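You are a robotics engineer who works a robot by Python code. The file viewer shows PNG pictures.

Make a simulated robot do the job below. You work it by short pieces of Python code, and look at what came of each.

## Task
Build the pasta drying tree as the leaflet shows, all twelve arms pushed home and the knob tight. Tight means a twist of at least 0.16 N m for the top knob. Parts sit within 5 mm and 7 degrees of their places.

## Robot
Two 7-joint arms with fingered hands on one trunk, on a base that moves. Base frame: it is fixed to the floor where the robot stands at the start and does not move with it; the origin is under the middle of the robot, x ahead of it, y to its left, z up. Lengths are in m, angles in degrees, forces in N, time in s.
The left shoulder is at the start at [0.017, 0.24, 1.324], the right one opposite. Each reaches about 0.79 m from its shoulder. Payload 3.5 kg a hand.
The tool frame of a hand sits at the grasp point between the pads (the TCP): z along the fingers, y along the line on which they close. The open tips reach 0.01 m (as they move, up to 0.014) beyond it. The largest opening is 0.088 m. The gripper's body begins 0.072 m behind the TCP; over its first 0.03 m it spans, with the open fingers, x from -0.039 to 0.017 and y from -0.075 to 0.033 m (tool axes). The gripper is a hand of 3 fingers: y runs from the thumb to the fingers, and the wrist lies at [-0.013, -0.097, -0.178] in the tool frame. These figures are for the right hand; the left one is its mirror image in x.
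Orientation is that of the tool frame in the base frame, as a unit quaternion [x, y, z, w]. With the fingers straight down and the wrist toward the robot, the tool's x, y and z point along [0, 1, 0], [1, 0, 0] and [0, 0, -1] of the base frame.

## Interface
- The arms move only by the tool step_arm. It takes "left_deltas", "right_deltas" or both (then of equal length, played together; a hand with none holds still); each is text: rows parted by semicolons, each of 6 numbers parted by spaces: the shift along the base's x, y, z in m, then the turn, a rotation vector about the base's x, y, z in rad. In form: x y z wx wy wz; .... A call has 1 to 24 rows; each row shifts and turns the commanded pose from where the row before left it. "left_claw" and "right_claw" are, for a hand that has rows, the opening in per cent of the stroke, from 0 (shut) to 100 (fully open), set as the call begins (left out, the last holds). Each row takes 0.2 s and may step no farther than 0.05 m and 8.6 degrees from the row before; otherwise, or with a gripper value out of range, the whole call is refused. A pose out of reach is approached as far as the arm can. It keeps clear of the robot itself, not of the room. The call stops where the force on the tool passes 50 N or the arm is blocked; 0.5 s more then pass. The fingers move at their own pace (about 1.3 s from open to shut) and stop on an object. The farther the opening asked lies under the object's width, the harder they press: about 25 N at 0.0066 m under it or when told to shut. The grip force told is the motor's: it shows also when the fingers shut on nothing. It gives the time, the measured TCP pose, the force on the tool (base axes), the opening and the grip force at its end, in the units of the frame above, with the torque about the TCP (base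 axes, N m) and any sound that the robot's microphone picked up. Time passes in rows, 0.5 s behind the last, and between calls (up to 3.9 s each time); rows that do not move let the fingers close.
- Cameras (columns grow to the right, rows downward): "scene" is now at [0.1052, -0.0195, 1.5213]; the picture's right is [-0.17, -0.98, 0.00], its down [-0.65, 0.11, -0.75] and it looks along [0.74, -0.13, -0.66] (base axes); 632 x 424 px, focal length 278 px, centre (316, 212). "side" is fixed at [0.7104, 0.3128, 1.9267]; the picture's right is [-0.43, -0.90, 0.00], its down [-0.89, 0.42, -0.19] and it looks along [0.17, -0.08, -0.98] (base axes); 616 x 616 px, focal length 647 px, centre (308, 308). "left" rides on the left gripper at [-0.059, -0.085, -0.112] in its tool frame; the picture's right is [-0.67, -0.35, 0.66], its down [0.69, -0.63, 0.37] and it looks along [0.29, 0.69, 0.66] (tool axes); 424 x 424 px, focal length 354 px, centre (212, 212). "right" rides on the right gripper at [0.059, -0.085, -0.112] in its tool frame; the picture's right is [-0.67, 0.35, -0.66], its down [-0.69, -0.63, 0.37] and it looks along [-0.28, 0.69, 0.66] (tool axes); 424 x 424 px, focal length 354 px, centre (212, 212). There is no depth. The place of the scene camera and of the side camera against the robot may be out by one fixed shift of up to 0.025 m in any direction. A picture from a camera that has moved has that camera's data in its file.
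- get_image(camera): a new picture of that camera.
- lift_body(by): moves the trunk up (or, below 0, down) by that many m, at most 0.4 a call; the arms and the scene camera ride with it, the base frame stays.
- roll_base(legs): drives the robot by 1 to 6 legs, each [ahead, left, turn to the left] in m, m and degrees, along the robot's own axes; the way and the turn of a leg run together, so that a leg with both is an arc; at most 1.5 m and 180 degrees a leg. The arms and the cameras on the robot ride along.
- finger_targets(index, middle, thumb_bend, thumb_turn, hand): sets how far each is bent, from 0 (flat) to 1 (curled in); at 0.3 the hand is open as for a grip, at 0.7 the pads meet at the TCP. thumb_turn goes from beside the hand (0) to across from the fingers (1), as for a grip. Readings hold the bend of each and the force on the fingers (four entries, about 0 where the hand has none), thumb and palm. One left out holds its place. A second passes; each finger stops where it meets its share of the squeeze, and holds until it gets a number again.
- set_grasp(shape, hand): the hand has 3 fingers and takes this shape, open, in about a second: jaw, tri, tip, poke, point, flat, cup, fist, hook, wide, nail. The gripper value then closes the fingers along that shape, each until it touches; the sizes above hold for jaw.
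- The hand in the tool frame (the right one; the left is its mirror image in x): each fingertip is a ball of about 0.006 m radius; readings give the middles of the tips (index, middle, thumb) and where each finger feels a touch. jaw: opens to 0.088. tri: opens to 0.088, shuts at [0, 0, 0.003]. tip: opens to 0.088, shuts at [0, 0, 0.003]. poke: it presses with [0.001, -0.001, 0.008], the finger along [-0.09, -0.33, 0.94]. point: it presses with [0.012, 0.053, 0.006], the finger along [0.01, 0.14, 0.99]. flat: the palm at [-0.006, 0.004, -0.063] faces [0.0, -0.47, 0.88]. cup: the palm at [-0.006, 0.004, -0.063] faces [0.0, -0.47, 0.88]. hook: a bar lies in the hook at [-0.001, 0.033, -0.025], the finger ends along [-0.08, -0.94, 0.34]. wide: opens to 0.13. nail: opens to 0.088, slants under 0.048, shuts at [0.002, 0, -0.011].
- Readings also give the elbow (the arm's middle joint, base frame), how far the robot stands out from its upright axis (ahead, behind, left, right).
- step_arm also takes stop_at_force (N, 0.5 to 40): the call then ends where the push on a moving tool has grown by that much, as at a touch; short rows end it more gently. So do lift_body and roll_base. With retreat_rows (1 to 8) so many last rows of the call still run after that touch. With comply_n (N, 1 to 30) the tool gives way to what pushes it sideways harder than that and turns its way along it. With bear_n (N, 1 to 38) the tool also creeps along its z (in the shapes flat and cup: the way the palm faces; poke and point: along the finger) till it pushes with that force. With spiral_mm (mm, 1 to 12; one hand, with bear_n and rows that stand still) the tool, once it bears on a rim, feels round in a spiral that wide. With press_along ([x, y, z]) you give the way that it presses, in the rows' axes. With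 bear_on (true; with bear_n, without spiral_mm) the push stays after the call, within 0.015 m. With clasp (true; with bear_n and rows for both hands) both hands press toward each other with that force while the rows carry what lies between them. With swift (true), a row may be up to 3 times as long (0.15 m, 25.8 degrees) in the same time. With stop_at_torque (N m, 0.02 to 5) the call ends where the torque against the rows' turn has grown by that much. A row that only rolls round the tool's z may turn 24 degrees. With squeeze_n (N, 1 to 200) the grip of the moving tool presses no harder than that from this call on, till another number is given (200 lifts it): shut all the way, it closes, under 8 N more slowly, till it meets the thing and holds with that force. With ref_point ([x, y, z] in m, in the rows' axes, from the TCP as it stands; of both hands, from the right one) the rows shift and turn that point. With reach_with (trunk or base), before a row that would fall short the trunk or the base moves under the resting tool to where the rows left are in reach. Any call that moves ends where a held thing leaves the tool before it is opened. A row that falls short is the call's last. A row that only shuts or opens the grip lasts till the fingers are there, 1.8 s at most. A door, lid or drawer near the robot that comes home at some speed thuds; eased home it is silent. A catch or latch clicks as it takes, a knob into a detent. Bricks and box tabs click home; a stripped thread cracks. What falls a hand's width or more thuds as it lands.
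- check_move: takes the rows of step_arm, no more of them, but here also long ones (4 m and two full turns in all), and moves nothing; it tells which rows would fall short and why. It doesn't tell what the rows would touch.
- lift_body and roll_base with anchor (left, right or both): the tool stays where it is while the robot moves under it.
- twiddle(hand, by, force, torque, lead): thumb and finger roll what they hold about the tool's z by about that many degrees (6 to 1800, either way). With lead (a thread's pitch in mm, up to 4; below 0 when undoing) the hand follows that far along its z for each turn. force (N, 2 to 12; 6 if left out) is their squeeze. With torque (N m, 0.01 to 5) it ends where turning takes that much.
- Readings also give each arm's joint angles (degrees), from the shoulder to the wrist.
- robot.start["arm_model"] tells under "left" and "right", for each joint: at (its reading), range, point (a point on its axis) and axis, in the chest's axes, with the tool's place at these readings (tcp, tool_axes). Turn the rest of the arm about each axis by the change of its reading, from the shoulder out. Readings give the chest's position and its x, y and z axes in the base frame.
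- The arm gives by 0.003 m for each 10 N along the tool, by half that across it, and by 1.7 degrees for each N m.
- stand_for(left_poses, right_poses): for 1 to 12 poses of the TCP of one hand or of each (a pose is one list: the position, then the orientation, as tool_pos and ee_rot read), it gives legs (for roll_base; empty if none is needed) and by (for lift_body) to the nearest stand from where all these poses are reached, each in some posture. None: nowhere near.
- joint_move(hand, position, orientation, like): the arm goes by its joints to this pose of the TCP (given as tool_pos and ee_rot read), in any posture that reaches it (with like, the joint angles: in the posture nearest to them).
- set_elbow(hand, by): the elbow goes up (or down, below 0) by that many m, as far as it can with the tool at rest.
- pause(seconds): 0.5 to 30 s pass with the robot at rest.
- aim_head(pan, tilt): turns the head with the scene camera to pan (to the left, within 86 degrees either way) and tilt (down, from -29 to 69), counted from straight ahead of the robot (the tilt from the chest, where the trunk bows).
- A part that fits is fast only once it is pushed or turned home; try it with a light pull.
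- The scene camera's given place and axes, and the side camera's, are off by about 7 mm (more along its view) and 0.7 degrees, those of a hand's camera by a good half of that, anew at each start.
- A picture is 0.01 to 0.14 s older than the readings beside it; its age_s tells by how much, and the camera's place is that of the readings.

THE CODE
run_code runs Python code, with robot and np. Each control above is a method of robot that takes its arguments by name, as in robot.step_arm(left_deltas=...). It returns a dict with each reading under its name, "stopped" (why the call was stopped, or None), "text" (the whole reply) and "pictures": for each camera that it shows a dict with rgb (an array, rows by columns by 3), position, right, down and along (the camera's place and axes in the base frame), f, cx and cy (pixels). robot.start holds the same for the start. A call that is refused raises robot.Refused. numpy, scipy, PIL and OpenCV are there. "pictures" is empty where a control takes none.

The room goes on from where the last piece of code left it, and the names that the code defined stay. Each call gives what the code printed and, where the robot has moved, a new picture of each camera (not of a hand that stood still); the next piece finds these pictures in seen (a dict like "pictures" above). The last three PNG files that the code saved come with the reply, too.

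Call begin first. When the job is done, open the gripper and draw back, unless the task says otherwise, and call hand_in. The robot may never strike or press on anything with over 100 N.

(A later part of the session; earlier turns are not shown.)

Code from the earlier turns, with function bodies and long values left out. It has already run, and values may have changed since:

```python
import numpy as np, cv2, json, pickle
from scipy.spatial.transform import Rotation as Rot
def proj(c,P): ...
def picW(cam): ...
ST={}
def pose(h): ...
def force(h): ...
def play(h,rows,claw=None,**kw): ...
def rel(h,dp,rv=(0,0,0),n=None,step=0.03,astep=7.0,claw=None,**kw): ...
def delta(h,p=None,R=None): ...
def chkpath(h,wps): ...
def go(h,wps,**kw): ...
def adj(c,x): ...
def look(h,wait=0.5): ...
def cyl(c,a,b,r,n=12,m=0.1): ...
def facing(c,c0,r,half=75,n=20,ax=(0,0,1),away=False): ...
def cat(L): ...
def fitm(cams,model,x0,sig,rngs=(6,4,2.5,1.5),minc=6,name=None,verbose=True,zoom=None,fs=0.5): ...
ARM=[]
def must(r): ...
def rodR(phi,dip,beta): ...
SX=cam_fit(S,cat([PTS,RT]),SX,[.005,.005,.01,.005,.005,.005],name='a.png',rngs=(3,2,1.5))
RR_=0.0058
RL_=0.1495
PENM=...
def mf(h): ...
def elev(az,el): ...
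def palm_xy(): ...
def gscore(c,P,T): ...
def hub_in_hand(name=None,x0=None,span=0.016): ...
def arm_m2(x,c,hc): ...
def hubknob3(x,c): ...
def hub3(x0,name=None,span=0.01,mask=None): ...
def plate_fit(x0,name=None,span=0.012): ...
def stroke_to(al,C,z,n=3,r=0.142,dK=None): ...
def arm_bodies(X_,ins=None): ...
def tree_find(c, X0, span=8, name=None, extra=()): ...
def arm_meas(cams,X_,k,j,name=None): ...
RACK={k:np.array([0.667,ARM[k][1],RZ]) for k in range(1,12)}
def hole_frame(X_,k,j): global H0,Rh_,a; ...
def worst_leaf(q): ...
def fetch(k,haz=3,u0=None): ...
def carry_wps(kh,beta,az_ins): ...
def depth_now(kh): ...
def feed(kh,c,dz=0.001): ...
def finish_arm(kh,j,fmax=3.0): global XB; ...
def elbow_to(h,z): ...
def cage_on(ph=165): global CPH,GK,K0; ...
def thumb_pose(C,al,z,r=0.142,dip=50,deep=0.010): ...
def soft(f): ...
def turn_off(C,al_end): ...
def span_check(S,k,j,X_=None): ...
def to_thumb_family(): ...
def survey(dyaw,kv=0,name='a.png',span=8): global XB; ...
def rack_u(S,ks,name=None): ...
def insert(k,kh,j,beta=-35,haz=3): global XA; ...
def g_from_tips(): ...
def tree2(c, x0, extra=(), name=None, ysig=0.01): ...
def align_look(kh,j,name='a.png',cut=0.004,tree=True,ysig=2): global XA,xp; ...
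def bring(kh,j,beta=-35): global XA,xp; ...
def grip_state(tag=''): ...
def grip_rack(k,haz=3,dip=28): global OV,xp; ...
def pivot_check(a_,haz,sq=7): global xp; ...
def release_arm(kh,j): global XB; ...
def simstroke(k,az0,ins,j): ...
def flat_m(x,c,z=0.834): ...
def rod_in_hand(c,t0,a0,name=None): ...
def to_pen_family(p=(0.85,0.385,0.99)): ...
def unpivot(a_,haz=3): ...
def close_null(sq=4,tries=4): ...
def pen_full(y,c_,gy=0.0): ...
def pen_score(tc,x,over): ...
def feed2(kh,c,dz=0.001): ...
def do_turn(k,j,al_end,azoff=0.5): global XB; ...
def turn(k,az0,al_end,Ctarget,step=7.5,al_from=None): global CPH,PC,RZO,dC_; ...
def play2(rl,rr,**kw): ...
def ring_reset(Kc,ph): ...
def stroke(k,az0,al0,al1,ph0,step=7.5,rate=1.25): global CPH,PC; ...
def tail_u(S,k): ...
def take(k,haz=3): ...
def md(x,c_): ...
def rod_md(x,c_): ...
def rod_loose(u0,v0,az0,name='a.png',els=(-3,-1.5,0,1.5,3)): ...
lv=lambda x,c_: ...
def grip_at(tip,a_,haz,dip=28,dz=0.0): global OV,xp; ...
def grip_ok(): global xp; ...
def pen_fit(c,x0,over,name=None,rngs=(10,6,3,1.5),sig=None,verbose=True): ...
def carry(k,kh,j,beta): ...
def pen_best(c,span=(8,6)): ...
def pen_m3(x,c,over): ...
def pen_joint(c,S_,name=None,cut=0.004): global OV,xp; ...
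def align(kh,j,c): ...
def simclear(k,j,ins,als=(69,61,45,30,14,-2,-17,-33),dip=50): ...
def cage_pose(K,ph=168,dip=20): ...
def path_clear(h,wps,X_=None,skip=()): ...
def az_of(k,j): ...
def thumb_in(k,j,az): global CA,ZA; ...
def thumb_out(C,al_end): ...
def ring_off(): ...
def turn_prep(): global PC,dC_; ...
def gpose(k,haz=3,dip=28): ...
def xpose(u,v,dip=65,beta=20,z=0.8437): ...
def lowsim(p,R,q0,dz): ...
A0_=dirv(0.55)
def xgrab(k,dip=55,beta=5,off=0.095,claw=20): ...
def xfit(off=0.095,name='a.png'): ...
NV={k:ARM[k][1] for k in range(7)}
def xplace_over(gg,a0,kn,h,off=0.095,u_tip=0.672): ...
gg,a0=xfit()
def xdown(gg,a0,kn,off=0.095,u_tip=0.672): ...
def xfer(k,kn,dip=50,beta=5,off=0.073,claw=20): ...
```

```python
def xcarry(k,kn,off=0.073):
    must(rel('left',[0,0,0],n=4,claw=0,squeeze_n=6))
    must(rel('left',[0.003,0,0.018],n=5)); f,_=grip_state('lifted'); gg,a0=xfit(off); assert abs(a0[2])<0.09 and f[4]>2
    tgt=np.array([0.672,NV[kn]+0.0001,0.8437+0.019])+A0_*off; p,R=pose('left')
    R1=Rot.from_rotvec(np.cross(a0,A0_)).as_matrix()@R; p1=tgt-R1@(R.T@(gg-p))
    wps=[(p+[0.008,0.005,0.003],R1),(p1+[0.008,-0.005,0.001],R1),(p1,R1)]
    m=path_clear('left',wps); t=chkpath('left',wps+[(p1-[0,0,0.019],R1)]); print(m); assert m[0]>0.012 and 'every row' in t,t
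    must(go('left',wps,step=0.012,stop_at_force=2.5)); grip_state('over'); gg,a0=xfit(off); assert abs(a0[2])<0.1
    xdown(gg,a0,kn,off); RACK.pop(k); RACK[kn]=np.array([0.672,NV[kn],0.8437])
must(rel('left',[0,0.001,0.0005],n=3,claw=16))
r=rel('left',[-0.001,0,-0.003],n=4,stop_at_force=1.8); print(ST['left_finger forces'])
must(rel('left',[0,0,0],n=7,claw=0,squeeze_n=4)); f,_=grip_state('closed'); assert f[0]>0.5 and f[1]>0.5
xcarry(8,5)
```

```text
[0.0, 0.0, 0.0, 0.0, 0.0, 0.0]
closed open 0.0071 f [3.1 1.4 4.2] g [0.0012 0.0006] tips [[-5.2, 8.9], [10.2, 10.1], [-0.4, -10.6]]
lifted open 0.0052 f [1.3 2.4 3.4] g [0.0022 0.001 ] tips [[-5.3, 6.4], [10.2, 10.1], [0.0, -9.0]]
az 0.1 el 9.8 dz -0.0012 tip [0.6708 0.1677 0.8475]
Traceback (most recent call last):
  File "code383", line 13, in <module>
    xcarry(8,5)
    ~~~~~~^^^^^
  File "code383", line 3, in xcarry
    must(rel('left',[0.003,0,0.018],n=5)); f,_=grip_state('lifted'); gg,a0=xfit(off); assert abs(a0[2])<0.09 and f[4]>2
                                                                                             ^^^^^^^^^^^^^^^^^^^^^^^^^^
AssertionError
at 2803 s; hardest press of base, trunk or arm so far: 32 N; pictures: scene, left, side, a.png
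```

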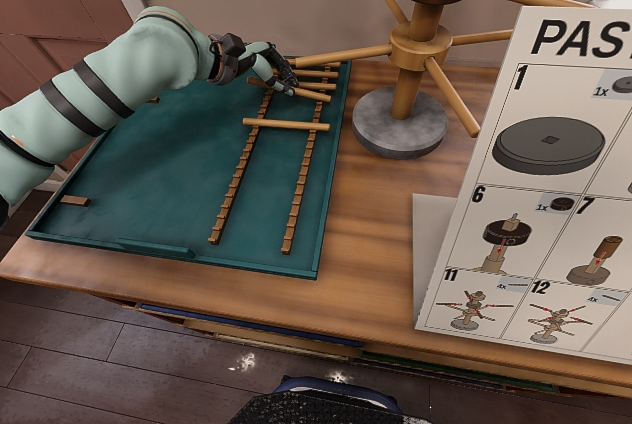

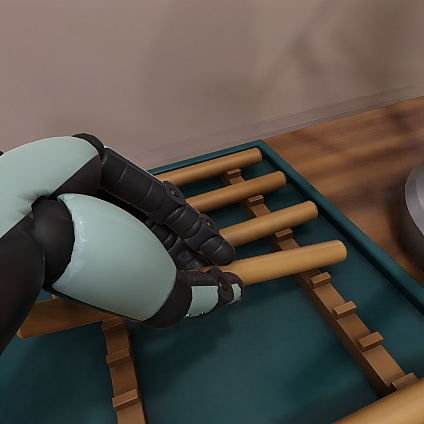

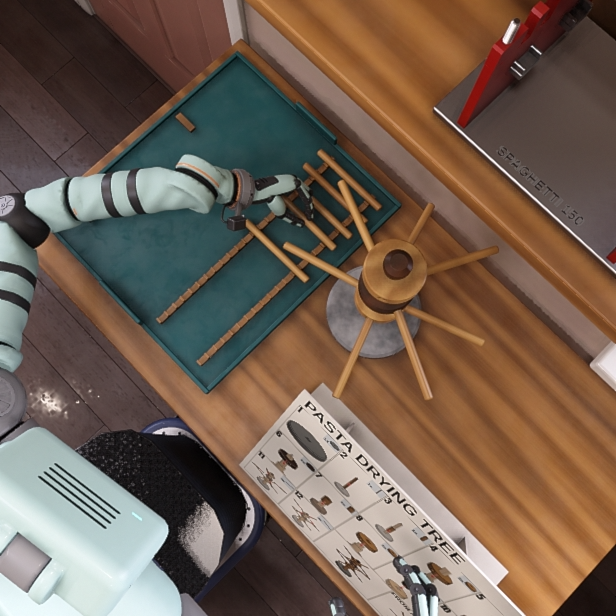

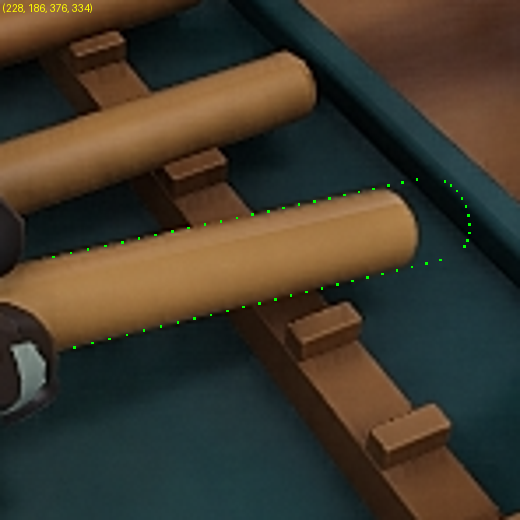

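```python
def xfit(off=0.095,name='a.png'):
    c=look('left'); c['mask']=PENM; g=c['tp']+c['tR']@np.array([0.002,0,0.003]); best=(-1,None)
    def md(x,c_):
        a0=elev(x[0],x[1]); gg=g+[0,0,x[2]]; t=gg-a0*(off+x[3])
        return cat([cyl(c_,gg-a0*0.012,t+a0*0.002,RR_,16,0.02),facing(c_,t+a0*0.0007,RR_-0.0004,60,16,-a0)])
    for az_ in np.arange(-8,9,1.):
        for el in np.arange(-5,24,1.):
          for dz in (-0.0015,0.0005):
            x=[az_,el,dz,0]; s=gscore(c,*md(x,c))
            if s>best[0]: best=(s,x)
    x=fitm([c],lambda y,c_: md(np.r_[y,0],c_),best[1][:3],[2,2,.001],rngs=(3,2,1.5),name=name,verbose=False)
    a0=elev(x[0],x[1]); gg=g+[0,0,x[2]]; print('az %.1f el %.1f dz %.4f'%tuple(x),'tip',(gg-a0*off).round(4),'hand dip %.0f'%np.degrees(np.arcsin(-c['tR'][2,2]))); return gg,a0
gg,a0=xfit(0.073)
must(rel('left',[0,0,0.002],delta('left',None,rodR(0.55,33,5))[1],ref_point=gg-pose('left')[0],n=6,stop_at_force=2)); grip_state(); gg,a0=xfit(0.073)
```

```text
az 6.3 el 16.4 dz -0.0013 tip [0.6731 0.1602 0.8392] hand dip 49
 open 0.0046 f [1.1 2.7 3.3] g [0.0022 0.001 ] tips [[-5.3, 6.4], [10.2, 10.1], [0.0, -9.0]]
az 5.5 el 2.6 dz -0.0009 tip [0.6707 0.1607 0.858 ] hand dip 33
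at 2805 s; hardest press of base, trunk or arm so far: 32 N; pictures: scene, left, side, a.png
```

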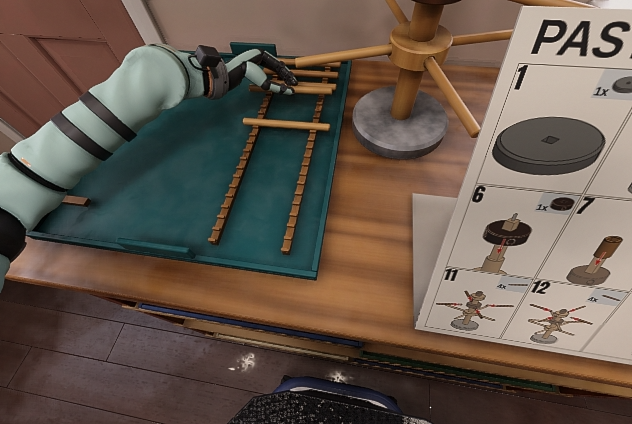

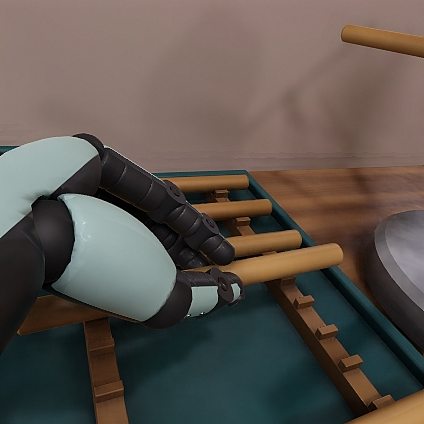

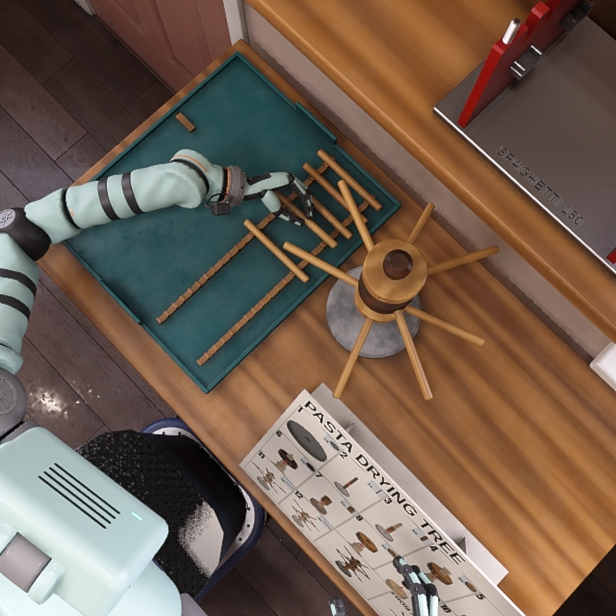

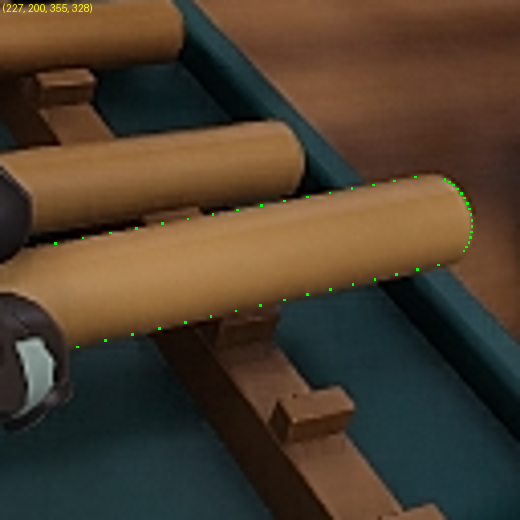

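```python
def xfit(off=0.095,name='a.png'):
    global OFF
    c=look('left'); c['mask']=PENM; g=c['tp']+c['tR']@np.array([0.002,0,0.003]); best=(-1,None)
    S=adj(picW('side'),SX); S.pop('mask',None); S['lead']=True
    def md(x,c_):
        a0=elev(x[0],x[1]); gg=g+[0,0,x[2]]; t=gg-a0*x[3]
        if c_.get('lead'): return cat([cyl(c_,t+a0*0.04,t+a0*0.003,0.0055,10,0.02),facing(c_,t+a0*0.0005,0.004,35,4,a0),facing(c_,t+a0*0.0005,0.004,35,4,a0,away=True)])
        return cat([cyl(c_,gg-a0*0.012,t+a0*0.002,RR_,16,0.02),facing(c_,t+a0*0.0007,RR_-0.0004,60,16,-a0)])
    L=[]
    for az_ in np.arange(-8,9,1.):
        for el in np.arange(-5,24,1.):
          for o in off+np.array([-0.006,-0.003,0,0.003]):
            x=[az_,el,-0.0005,o]; L.append((gscore(c,*md(x,c)),x))
    L.sort(key=lambda z:-z[0]); best=max([(s+0.7*gscore(S,*md(x,S)),x) for s,x in L[:25]],key=lambda z:z[0])
    x=fitm([c,S],md,best[1],[2,2,.001,.002],rngs=(3,2,1.5),name=name,verbose=False); OFF=x[3]
    a0=elev(x[0],x[1]); gg=g+[0,0,x[2]]; print('az %.1f el %.1f dz %.4f off %.4f'%tuple(x),'tip',(gg-a0*OFF).round(4),'hand dip %.0f'%np.degrees(np.arcsin(-c['tR'][2,2]))); return gg,a0
gg,a0=xfit(0.073)
```

```text
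az 4.3 el 1.9 dz -0.0007 off 0.0708 tip [0.6727 0.1624 0.8592] hand dip 33
at 2806 s; hardest press of base, trunk or arm so far: 32 N; pictures: scene, side, a.png
```

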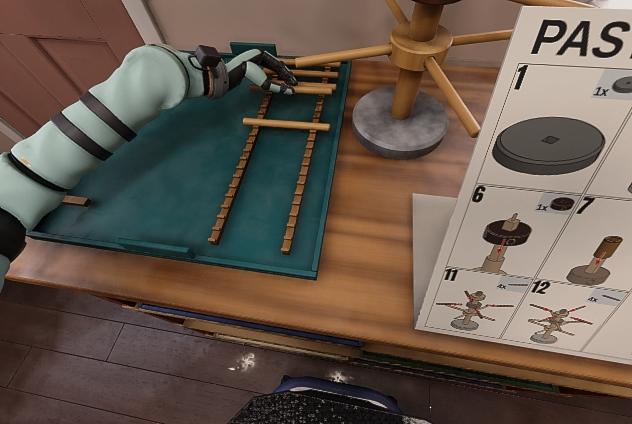

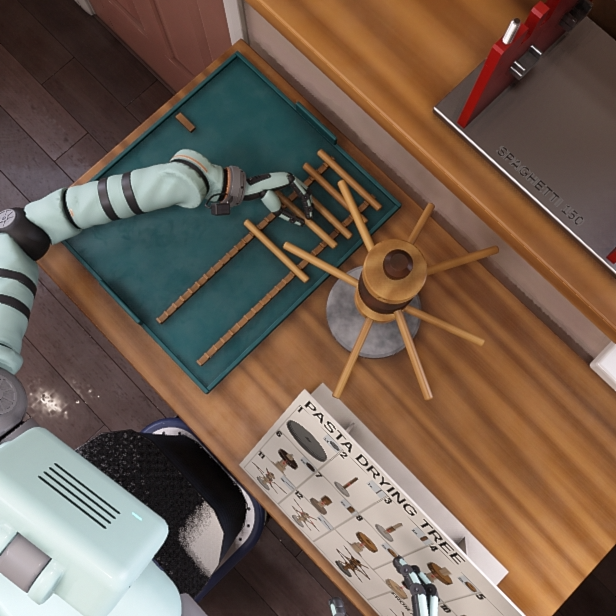

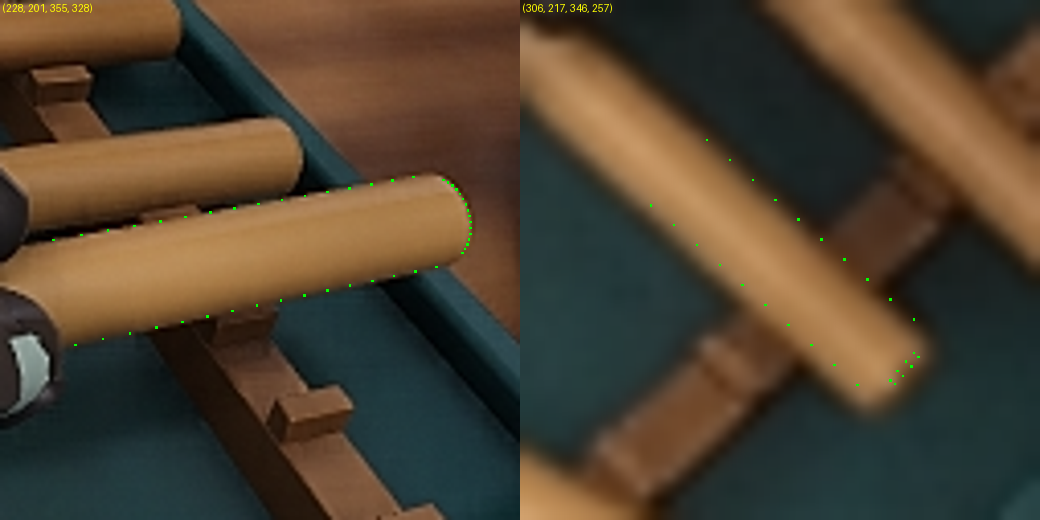

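```python
def xmove(gg,a0,k,kn):
    off=OFF; tgt=np.array([0.672,NV[kn]+0.0001,0.8437+0.017])+A0_*off; p,R=pose('left')
    R1=Rot.from_rotvec(np.cross(a0,A0_)).as_matrix()@R; p1=tgt-R1@(R.T@(gg-p))
    wps=[(np.r_[p[0]+0.008,p[1]+0.005,p1[2]+0.013],R1),(p1+[0.008,0,0.013],R1),(p1,R1)]
    m=path_clear('left',wps); t=chkpath('left',wps+[(p1-[0,0,0.017],R1)]); print(m); assert m[0]>0.012 and 'every row' in t,t
    must(go('left',wps,step=0.012,stop_at_force=2.5)); grip_state('over'); gg,a0=xfit(off); assert abs(a0[2])<0.14
    tgt=np.array([0.672,NV[kn]+0.0001,0])+A0_*OFF; az0=np.degrees(np.arctan2(a0[1],a0[0]))
    must(rel('left',[tgt[0]-gg[0],tgt[1]-gg[1],0],np.radians([0,0,0.55-az0]),ref_point=gg-pose('left')[0],n=3,stop_at_force=2))
    r=rel('left',[0,0,0.8437-gg[2]-0.001],n=10,stop_at_force=1.5); grip_state('down'); g_,a_=xfit(OFF)
    assert g_[2]<0.8475 and abs(a_[2])<0.06,'not seated'
    must(rel('left',[0,0,0],n=4,claw=18,squeeze_n=200))
    must(rel('left',[0.008,0,0.022],n=4,stop_at_force=2)); must(rel('left',[0.03,0.005,0.02],n=3,stop_at_force=2))
    RACK.pop(k); RACK[kn]=np.array([0.672,NV[kn],0.8437])
xmove(gg,a0,8,5)
```

```text
(0.066, (1, np.float64(1.0), 0.016))
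over open 0.0051 f [0.8 4.1 4.3] g [0.0026 0.0008] tips [[-4.3, 6.5], [9.5, 10.1], [-0.5, -8.4]]
az 2.6 el 4.0 dz -0.0009 off 0.0724 tip [0.6719 0.2707 0.8563] hand dip 31
STOPPED: stopped in row 8 (left hand): the force on the tool changed by as much as was asked; the commanded pose now li
down open 0.005 f [0.9 4.2 4.4] g [0.0026 0.0008] tips [[-4.3, 6.5], [9.5, 10.1], [-0.5, -8.4]]
az 1.3 el 4.4 dz -0.0011 off 0.0724 tip [0.6719 0.272  0.844 ] hand dip 31
Traceback (most recent call last):
  File "code386", line 14, in <module>
    xmove(gg,a0,8,5)
    ~~~~~^^^^^^^^^^^
  File "code386", line 10, in xmove
    assert g_[2]<0.8475 and abs(a_[2])<0.06,'not seated'
           ^^^^^^^^^^^^^^^^^^^^^^^^^^^^^^^^
AssertionError: not seated
at 2816 s; hardest press of base, trunk or arm so far: 32 N; pictures: scene, left, side, a.png
```

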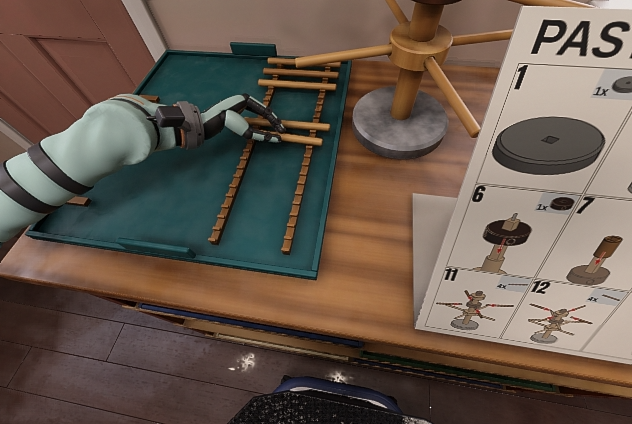

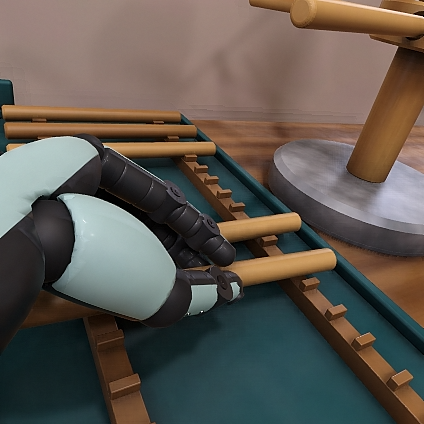

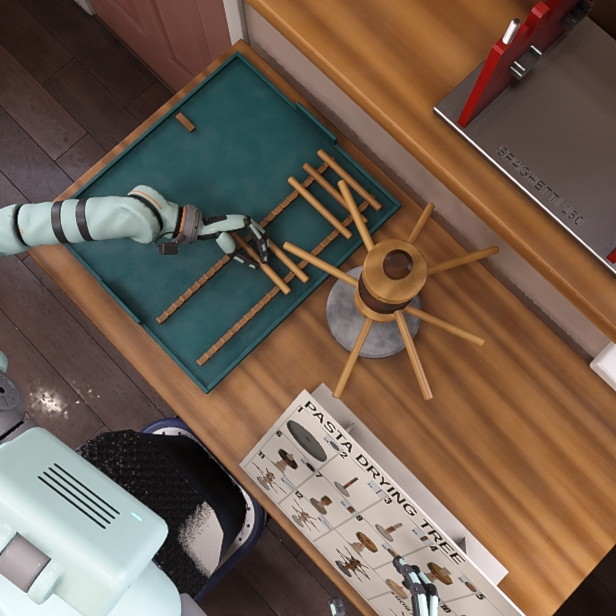

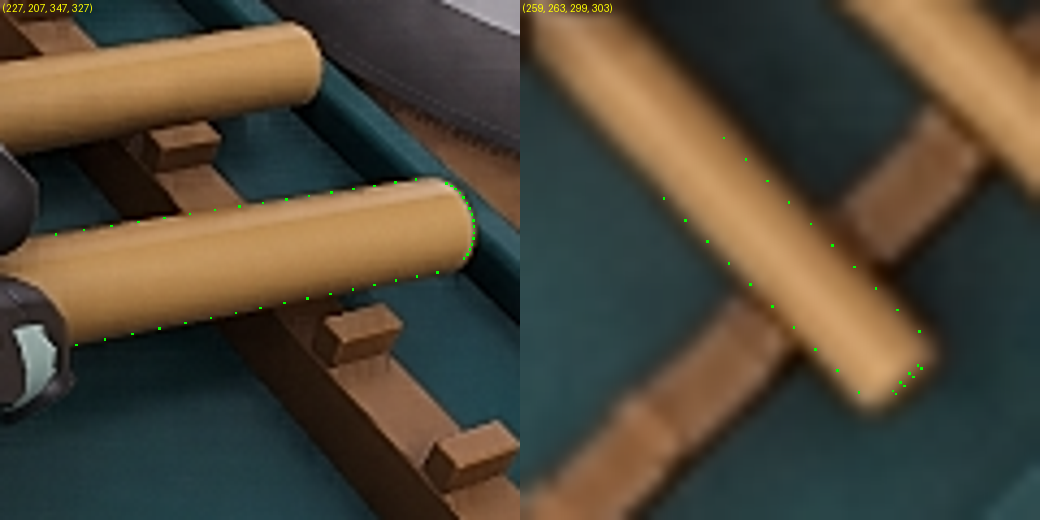

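```python
print(ST.get('left_touch'),force('left'))
for i in range(3):
    must(play('left',[np.r_[0,0,-0.0017,0,0,0]]+[np.zeros(6)]*3)); print(mf('left').round(1),ST['left_finger forces'],ST.get('left_touch'))
    if mf('left')[2]>1.5: break
g_,a_=xfit(OFF)
```

```text
[[-0.0009, 0.0041, 0.0049], [0.0073, 0.0067, 0.0024], [0.0016, -0.004, 0.0024]] [ 0.1249 -0.5696  0.    ]
[-0.3  0.7  0.9] [0.8, 5.9, 0.0, 0.0, 4.6, 0.0] [[-0.0009, 0.0037, 0.0054], [0.0073, 0.0065, 0.0037], [0.0018, -0.0042, 0.0028]]
[0.2 1.8 3.4] [0.7, 8.8, 0.1, 0.0, 5.2, 0.0] [[-0.0013, 0.0029, 0.0049], [0.008, 0.0061, 0.0036], [0.0017, -0.0038, 0.0035]]
az 1.3 el 4.4 dz -0.0011 off 0.0718 tip [0.6723 0.272  0.8423] hand dip 31
at 2818 s; hardest press of base, trunk or arm so far: 32 N; pictures: scene, side, a.png
```

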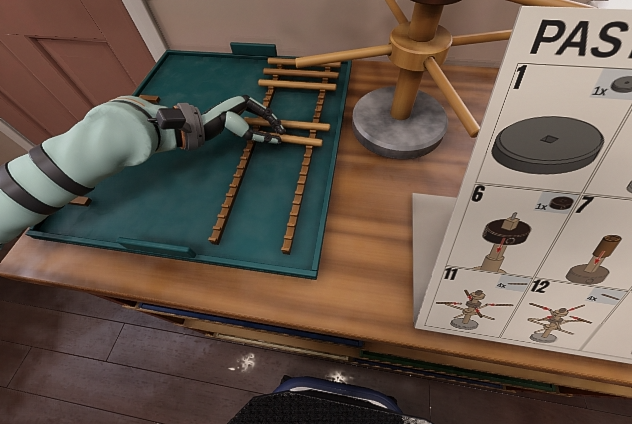

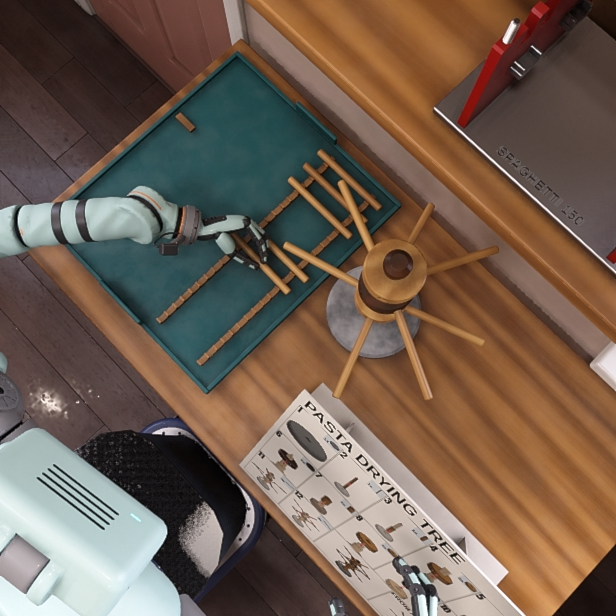

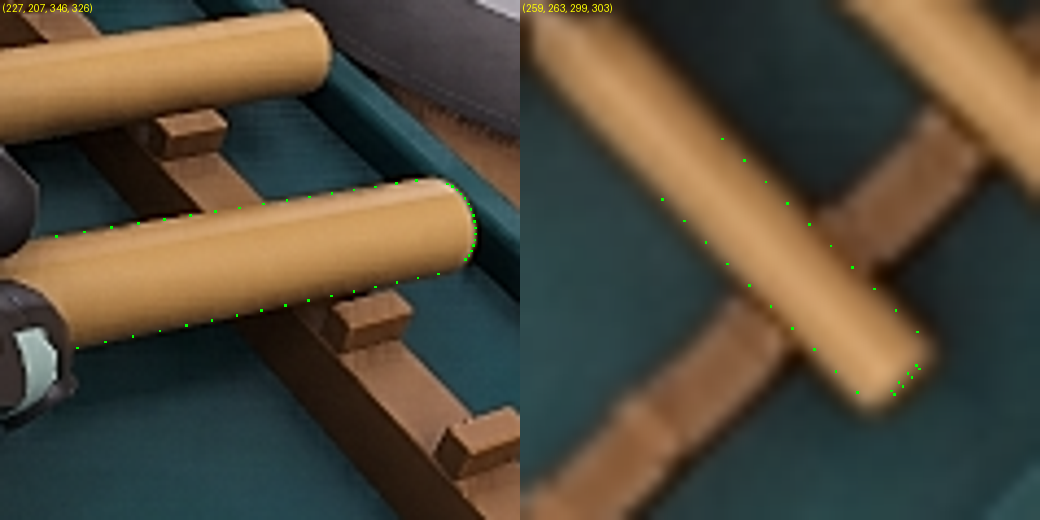

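```python
must(rel('left',[0,0,0.002],n=2))
p,R=pose('left'); gg=p+R@np.array([0.002,0,0.003])
must(rel('left',[0,0,-0.001],np.radians(17)*np.array([0,-1.,0]),ref_point=gg-p,n=7,stop_at_force=2.5)); grip_state(); g_,a_=xfit(OFF)
r=rel('left',[0,0,0.8437-g_[2]-0.0005],n=5,stop_at_force=1.5); grip_state('down'); g_,a_=xfit(OFF)
```

```text
open 0.0062 f [2.2 3.3 4.3] g [0.0022 0.0009] tips [[-4.4, 6.7], [8.4, 10.4], [-0.5, -8.4]]
az 1.2 el 5.4 dz -0.0011 off 0.0719 tip [0.6724 0.2715 0.8418] hand dip 48
STOPPED: stopped in row 3 (left hand): the force on the tool changed by as much as was asked; the commanded pose now li
down open 0.0056 f [1.1 3.9 4.9] g [0.0018 0.0011] tips [[-5.3, 6.2], [8.4, 10.4], [-0.5, -8.4]]
az 1.2 el 4.5 dz -0.0020 off 0.0716 tip [0.6722 0.2715 0.8421] hand dip 48
at 2822 s; hardest press of base, trunk or arm so far: 32 N; pictures: scene, left, side, a.png
```

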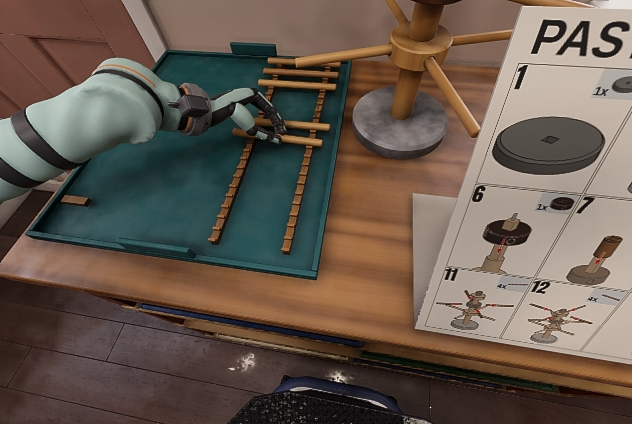

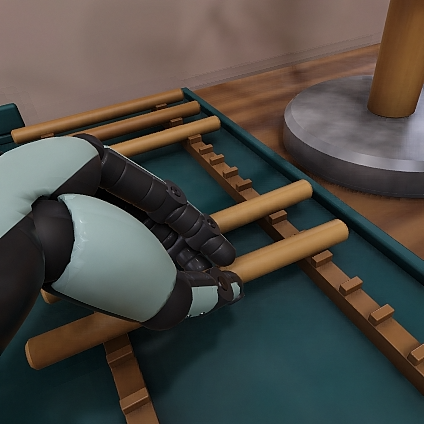

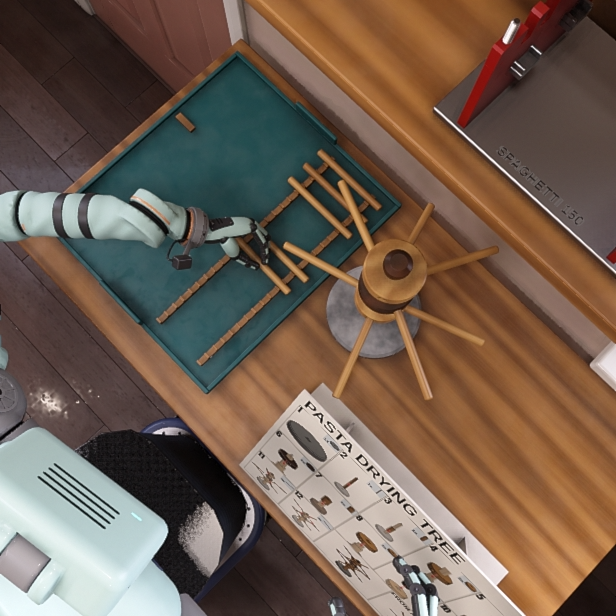

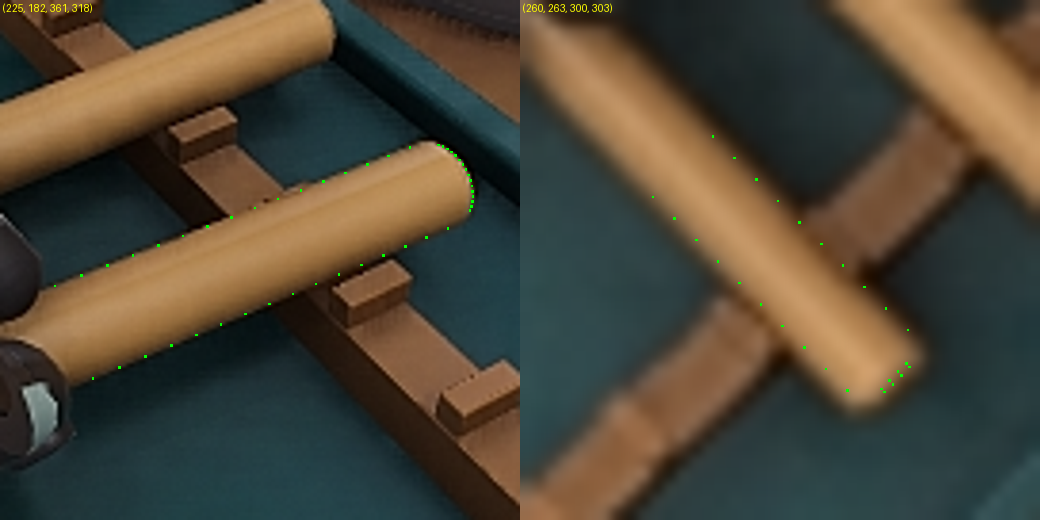

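```python
c=look('left'); c['mask']=PENM; S=adj(picW('side'),SX); S.pop('mask',None); best=(-1,None)
for az_ in np.arange(-6,7,1.):
  for el in np.arange(0,7,1.):
    for v in np.arange(0.268,0.279,0.001):
      for u in (0.744,0.746,0.748):
        x=np.r_[u,v,0.8437+0.055*np.radians(el),az_,el]; s=gscore(c,*rod_md(x,c))+0.5*gscore(S,*rod_md(x,S))
        if s>best[0]: best=(s,x)
x=fitm([c,S],rod_md,best[1],[.002,.002,.002,2,2],rngs=(3,2,1.5),name='a.png'); a_=elev(x[3],x[4]); t=x[:3]-a_*RL_/2; print(t,t+a_*RL_,'at near rail',t+a_*(0.792-t[0]))
pegs=np.array([[0.792,0.2739+d_,0.843] for d_ in (-0.0089,0.0089,0.0266)]); print(proj(c,pegs))
```

```text
fit [0.7468 0.2721 0.8467 0.3587 3.387 ] sd [0.0002 0.0002 0.0003 0.2792 0.3621] n 120 med|r| 0.31 inl 0.79
[0.6722 0.2716 0.8422] [0.8214 0.2726 0.8511] at near rail [0.7918 0.2724 0.8493]
[[107.9183 318.9491]
 [119.0249 354.291 ]
 [132.3214 396.6011]]
at 2823 s; hardest press of base, trunk or arm so far: 32 N; pictures: scene, side, a.png
```

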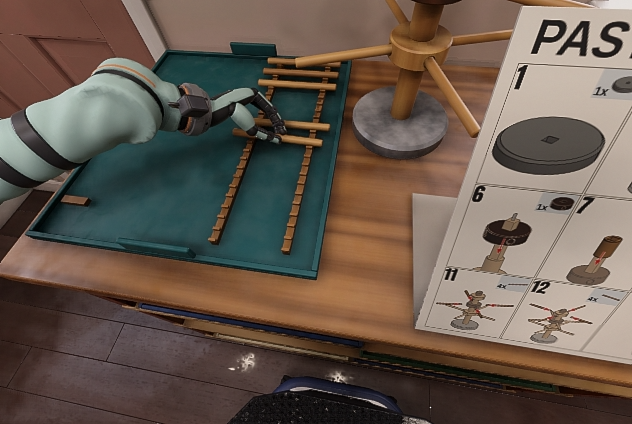

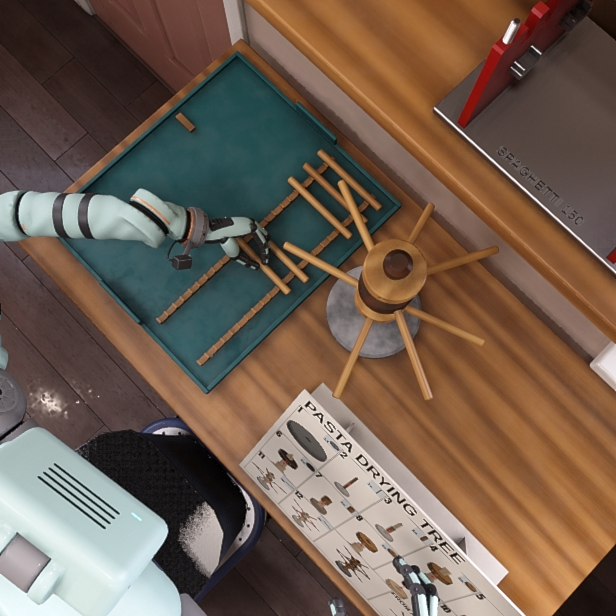

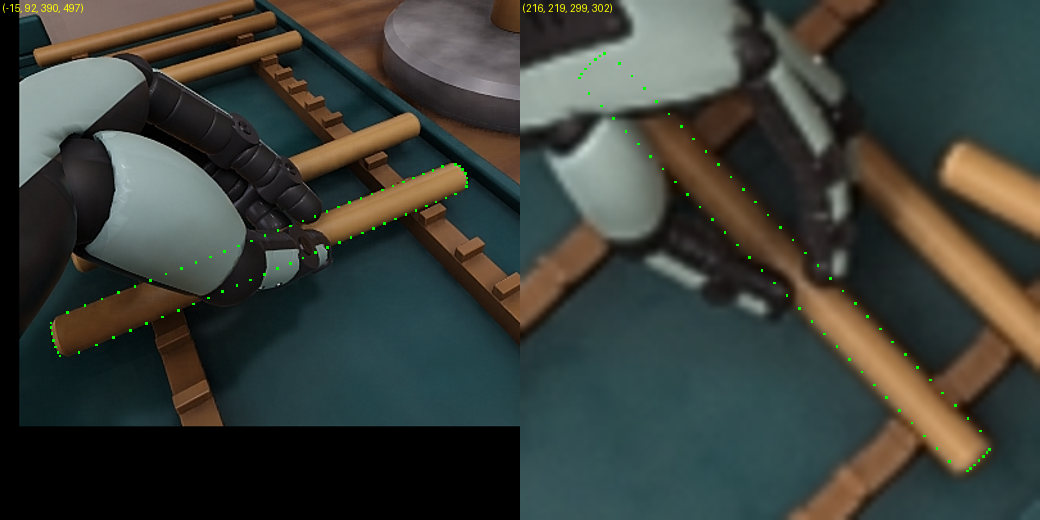

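```python
must(rel('left',[0,0.0015,0.0008],n=2))
must(rel('left',[0,0,0],n=4,claw=16,squeeze_n=200)); print(ST['left_finger forces'])
must(rel('left',[0.008,0.001,0.022],n=5,stop_at_force=2)); must(rel('left',[0.04,0.005,0.02],n=3,stop_at_force=2))
RACK.pop(8); RACK[5]=np.array([0.672,NV[5],0.8437])
S=adj(picW('side'),SX); S['far']=True; S.pop('mask',None); print(rack_u(S,[5,6,9]))
```

```text
[0.0, 0.0, 0.0, 0.0, 0.0, 0.0]
{5: array([0.6718, 0.2723]), 6: array([0.6654, 0.2368]), 9: array([0.6687, 0.1307])}
at 2829 s; hardest press of base, trunk or arm so far: 32 N; pictures: scene, left, side
```

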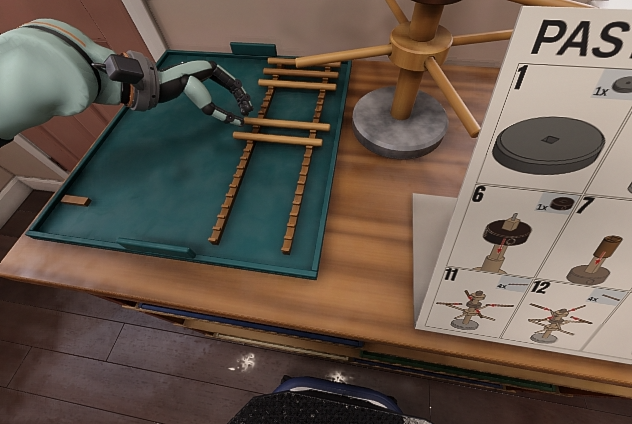

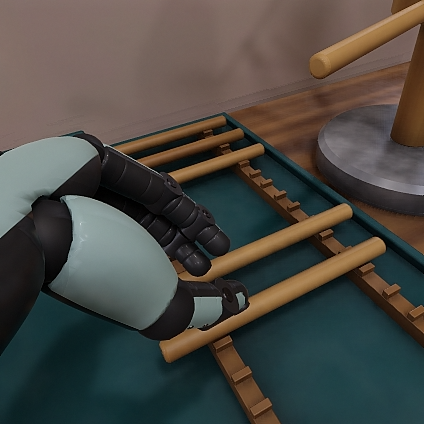

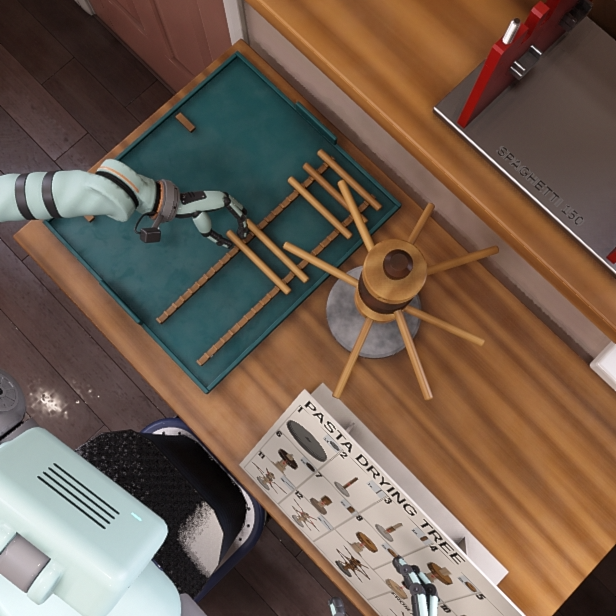

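```python
RACK[5][0]=0.6718; RACK[6][0]=0.6654
def grip_pt():
    p,R=pose('left'); return p+R@np.array([0.002,0,0.003])
def xfer(k,kn,off=0.080,beta=8,claw=17):
    xgrab(k,50,beta,off,claw)
    must(rel('left',[0,0,0],n=4,claw=0,squeeze_n=6))
    must(rel('left',[0.003,0,0.010],n=3))
    must(rel('left',[0,0,0.010],delta('left',None,rodR(0.55,33,beta))[1],ref_point=grip_pt()-pose('left')[0],n=7,stop_at_force=2.5)); f,_=grip_state('up'); gg,a0=xfit(off); assert abs(a0[2])<0.15 and f[4]>2
    xcont(gg,a0,k,kn)
def xcont(gg,a0,k,kn):
    off=OFF; tgt=np.array([0.673,NV[kn]+0.0003,0.8437+0.019])+A0_*off; p,R=pose('left')
    R1=Rot.from_rotvec(np.cross(a0,A0_)).as_matrix()@R; p1=tgt-R1@(R.T@(gg-p))
    wps=[(np.r_[p[0]+0.008,p[1]+0.005,p1[2]+0.012],R1),(p1+[0.008,0,0.012],R1),(p1,R1)]
    m=path_clear('left',wps); t=chkpath('left',wps+[(p1-[0,0,0.019],rodR(0.55,50,8))]); print(m); assert m[0]>0.012 and 'every row' in t,t
    must(go('left',wps,step=0.012,stop_at_force=2.5)); grip_state('over'); gg,a0=xfit(off); assert abs(a0[2])<0.16
    tgt=np.array([0.673,NV[kn]+0.0003,0])+A0_*OFF; az0=np.degrees(np.arctan2(a0[1],a0[0]))
    must(rel('left',[tgt[0]-gg[0],tgt[1]-gg[1],0],np.radians([0,0,0.55-az0]),ref_point=gg-pose('left')[0],n=3,stop_at_force=2))
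    dip=np.degrees(np.arcsin(-pose('left')[1][2,2]))
    must(rel('left',[0,0,0.853-gg[2]],n=4,stop_at_force=2))
    must(rel('left',[0,0,-0.002],np.radians(52-dip)*np.array([0,-1.,0]),ref_point=grip_pt()-pose('left')[0],n=7,stop_at_force=2.5)); g_,a_=xfit(OFF)
    nose=g_-a_*(g_[0]-0.692); assert nose[2]<0.8462 and abs(nose[1]-NV[kn])<0.003,('nose',nose)
    r=rel('left',[0,NV[kn]+0.0012-g_[1],0.8437-g_[2]],n=6,stop_at_force=1.5); grip_state('down')
    must(rel('left',[0,0,0],n=4,claw=16,squeeze_n=200))
    must(rel('left',[0.008,0.001,0.022],n=5,stop_at_force=2)); must(rel('left',[0.04,0.005,0.02],n=3,stop_at_force=2))
    RACK.pop(k); RACK[kn]=np.array([0.673,NV[kn],0.8437])
xfer(9,4)
```

```text
clear (0.042, (2, np.float64(1.0), 0.024))
cam dv -0.0031
closed open 0.0069 f [1.8 1.4 2. ] g [0.0008 0.0003] tips [[-4.5, 9.6], [9.3, 10.2], [0.2, -11.2]]
[-0.5 -1.7  0.9]
Traceback (most recent call last):
  File "code391", line 26, in <module>
    xfer(9,4)
    ~~~~^^^^^
  File "code391", line 5, in xfer
    xgrab(k,50,beta,off,claw)
    ~~~~~^^^^^^^^^^^^^^^^^^^^
  File "code378", line 15, in xgrab
    assert f[0]>0.5 and f[1]>0.5 and f[4]>2
           ^^^^^^^^^^^^^^^^^^^^^^^^^^^^^^^^
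AssertionError
at 2841 s; hardest press of base, trunk or arm so far: 32 N; pictures: scene, left, side, a.png
```

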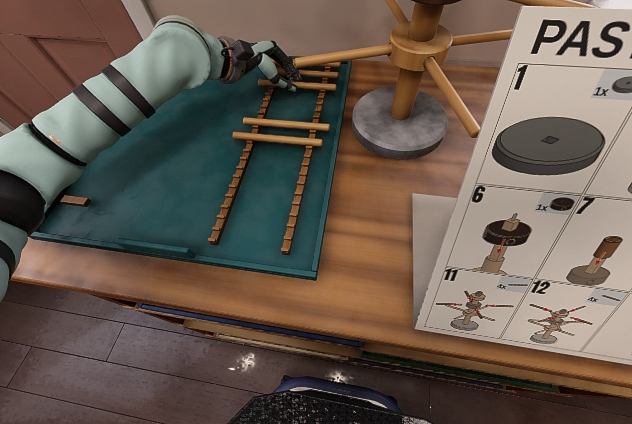

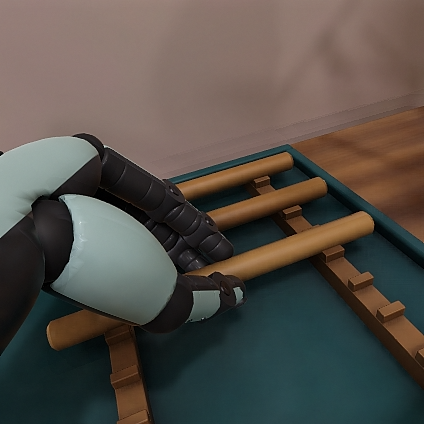

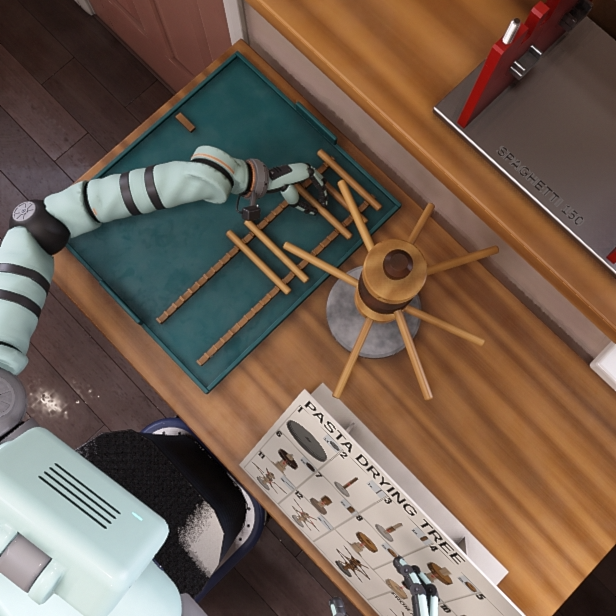

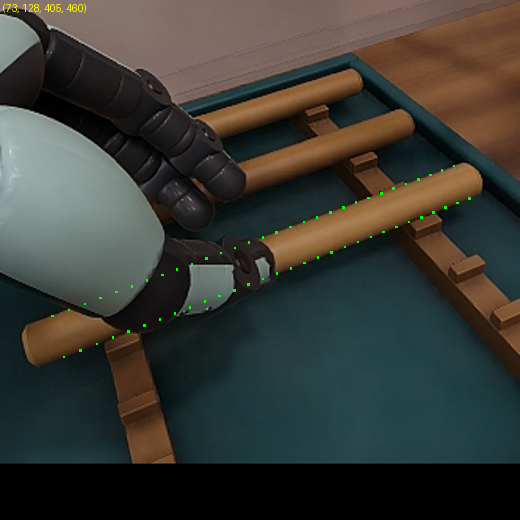

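```python
def xup(off=0.080,beta=8):
    must(rel('left',[0,0,0],n=5,claw=0,squeeze_n=6)); grip_state()
    must(rel('left',[0.003,0,0.010],n=3))
    must(rel('left',[0,0,0.010],delta('left',None,rodR(0.55,33,beta))[1],ref_point=grip_pt()-pose('left')[0],n=7,stop_at_force=2.5)); f,_=grip_state('up'); gg,a0=xfit(off); assert abs(a0[2])<0.15 and f[4]>1.8
    return gg,a0
gg,a0=xup(); xcont(gg,a0,9,4)
```

```text
open 0.0063 f [2.5 1.8 3.3] g [-0.0003  0.0008] tips [[-4.5, 9.6], [8.1, 9.4], [-0.8, -9.7]]
up open 0.0081 f [1.6 2.3 3.7] g [0.0011 0.0004] tips [[-5.6, 8.1], [10.5, 9.3], [1.4, -11.0]]
az -1.1 el -7.9 dz -0.0004 off 0.0774 tip [0.6749 0.1327 0.8745] hand dip 32
(0.066, (1, np.float64(0.92), 0.016))
over open 0.0065 f [0.6 3.4 3.5] g [0.0002 0.0007] tips [[-5.6, 8.1], [9.0, 9.1], [0.2, -9.9]]
az 6.9 el 12.3 dz -0.0008 off 0.0794 tip [0.672  0.2997 0.8463] hand dip 40
Traceback (most recent call last):
  File "code392", line 6, in <module>
    gg,a0=xup(); xcont(gg,a0,9,4)
                 ~~~~~^^^^^^^^^^^
  File "code391", line 15, in xcont
    must(go('left',wps,step=0.012,stop_at_force=2.5)); grip_state('over'); gg,a0=xfit(off); assert abs(a0[2])<0.16
                                                                                                   ^^^^^^^^^^^^^^^
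AssertionError
at 2855 s; hardest press of base, trunk or arm so far: 32 N; pictures: scene, left, side, a.png
```

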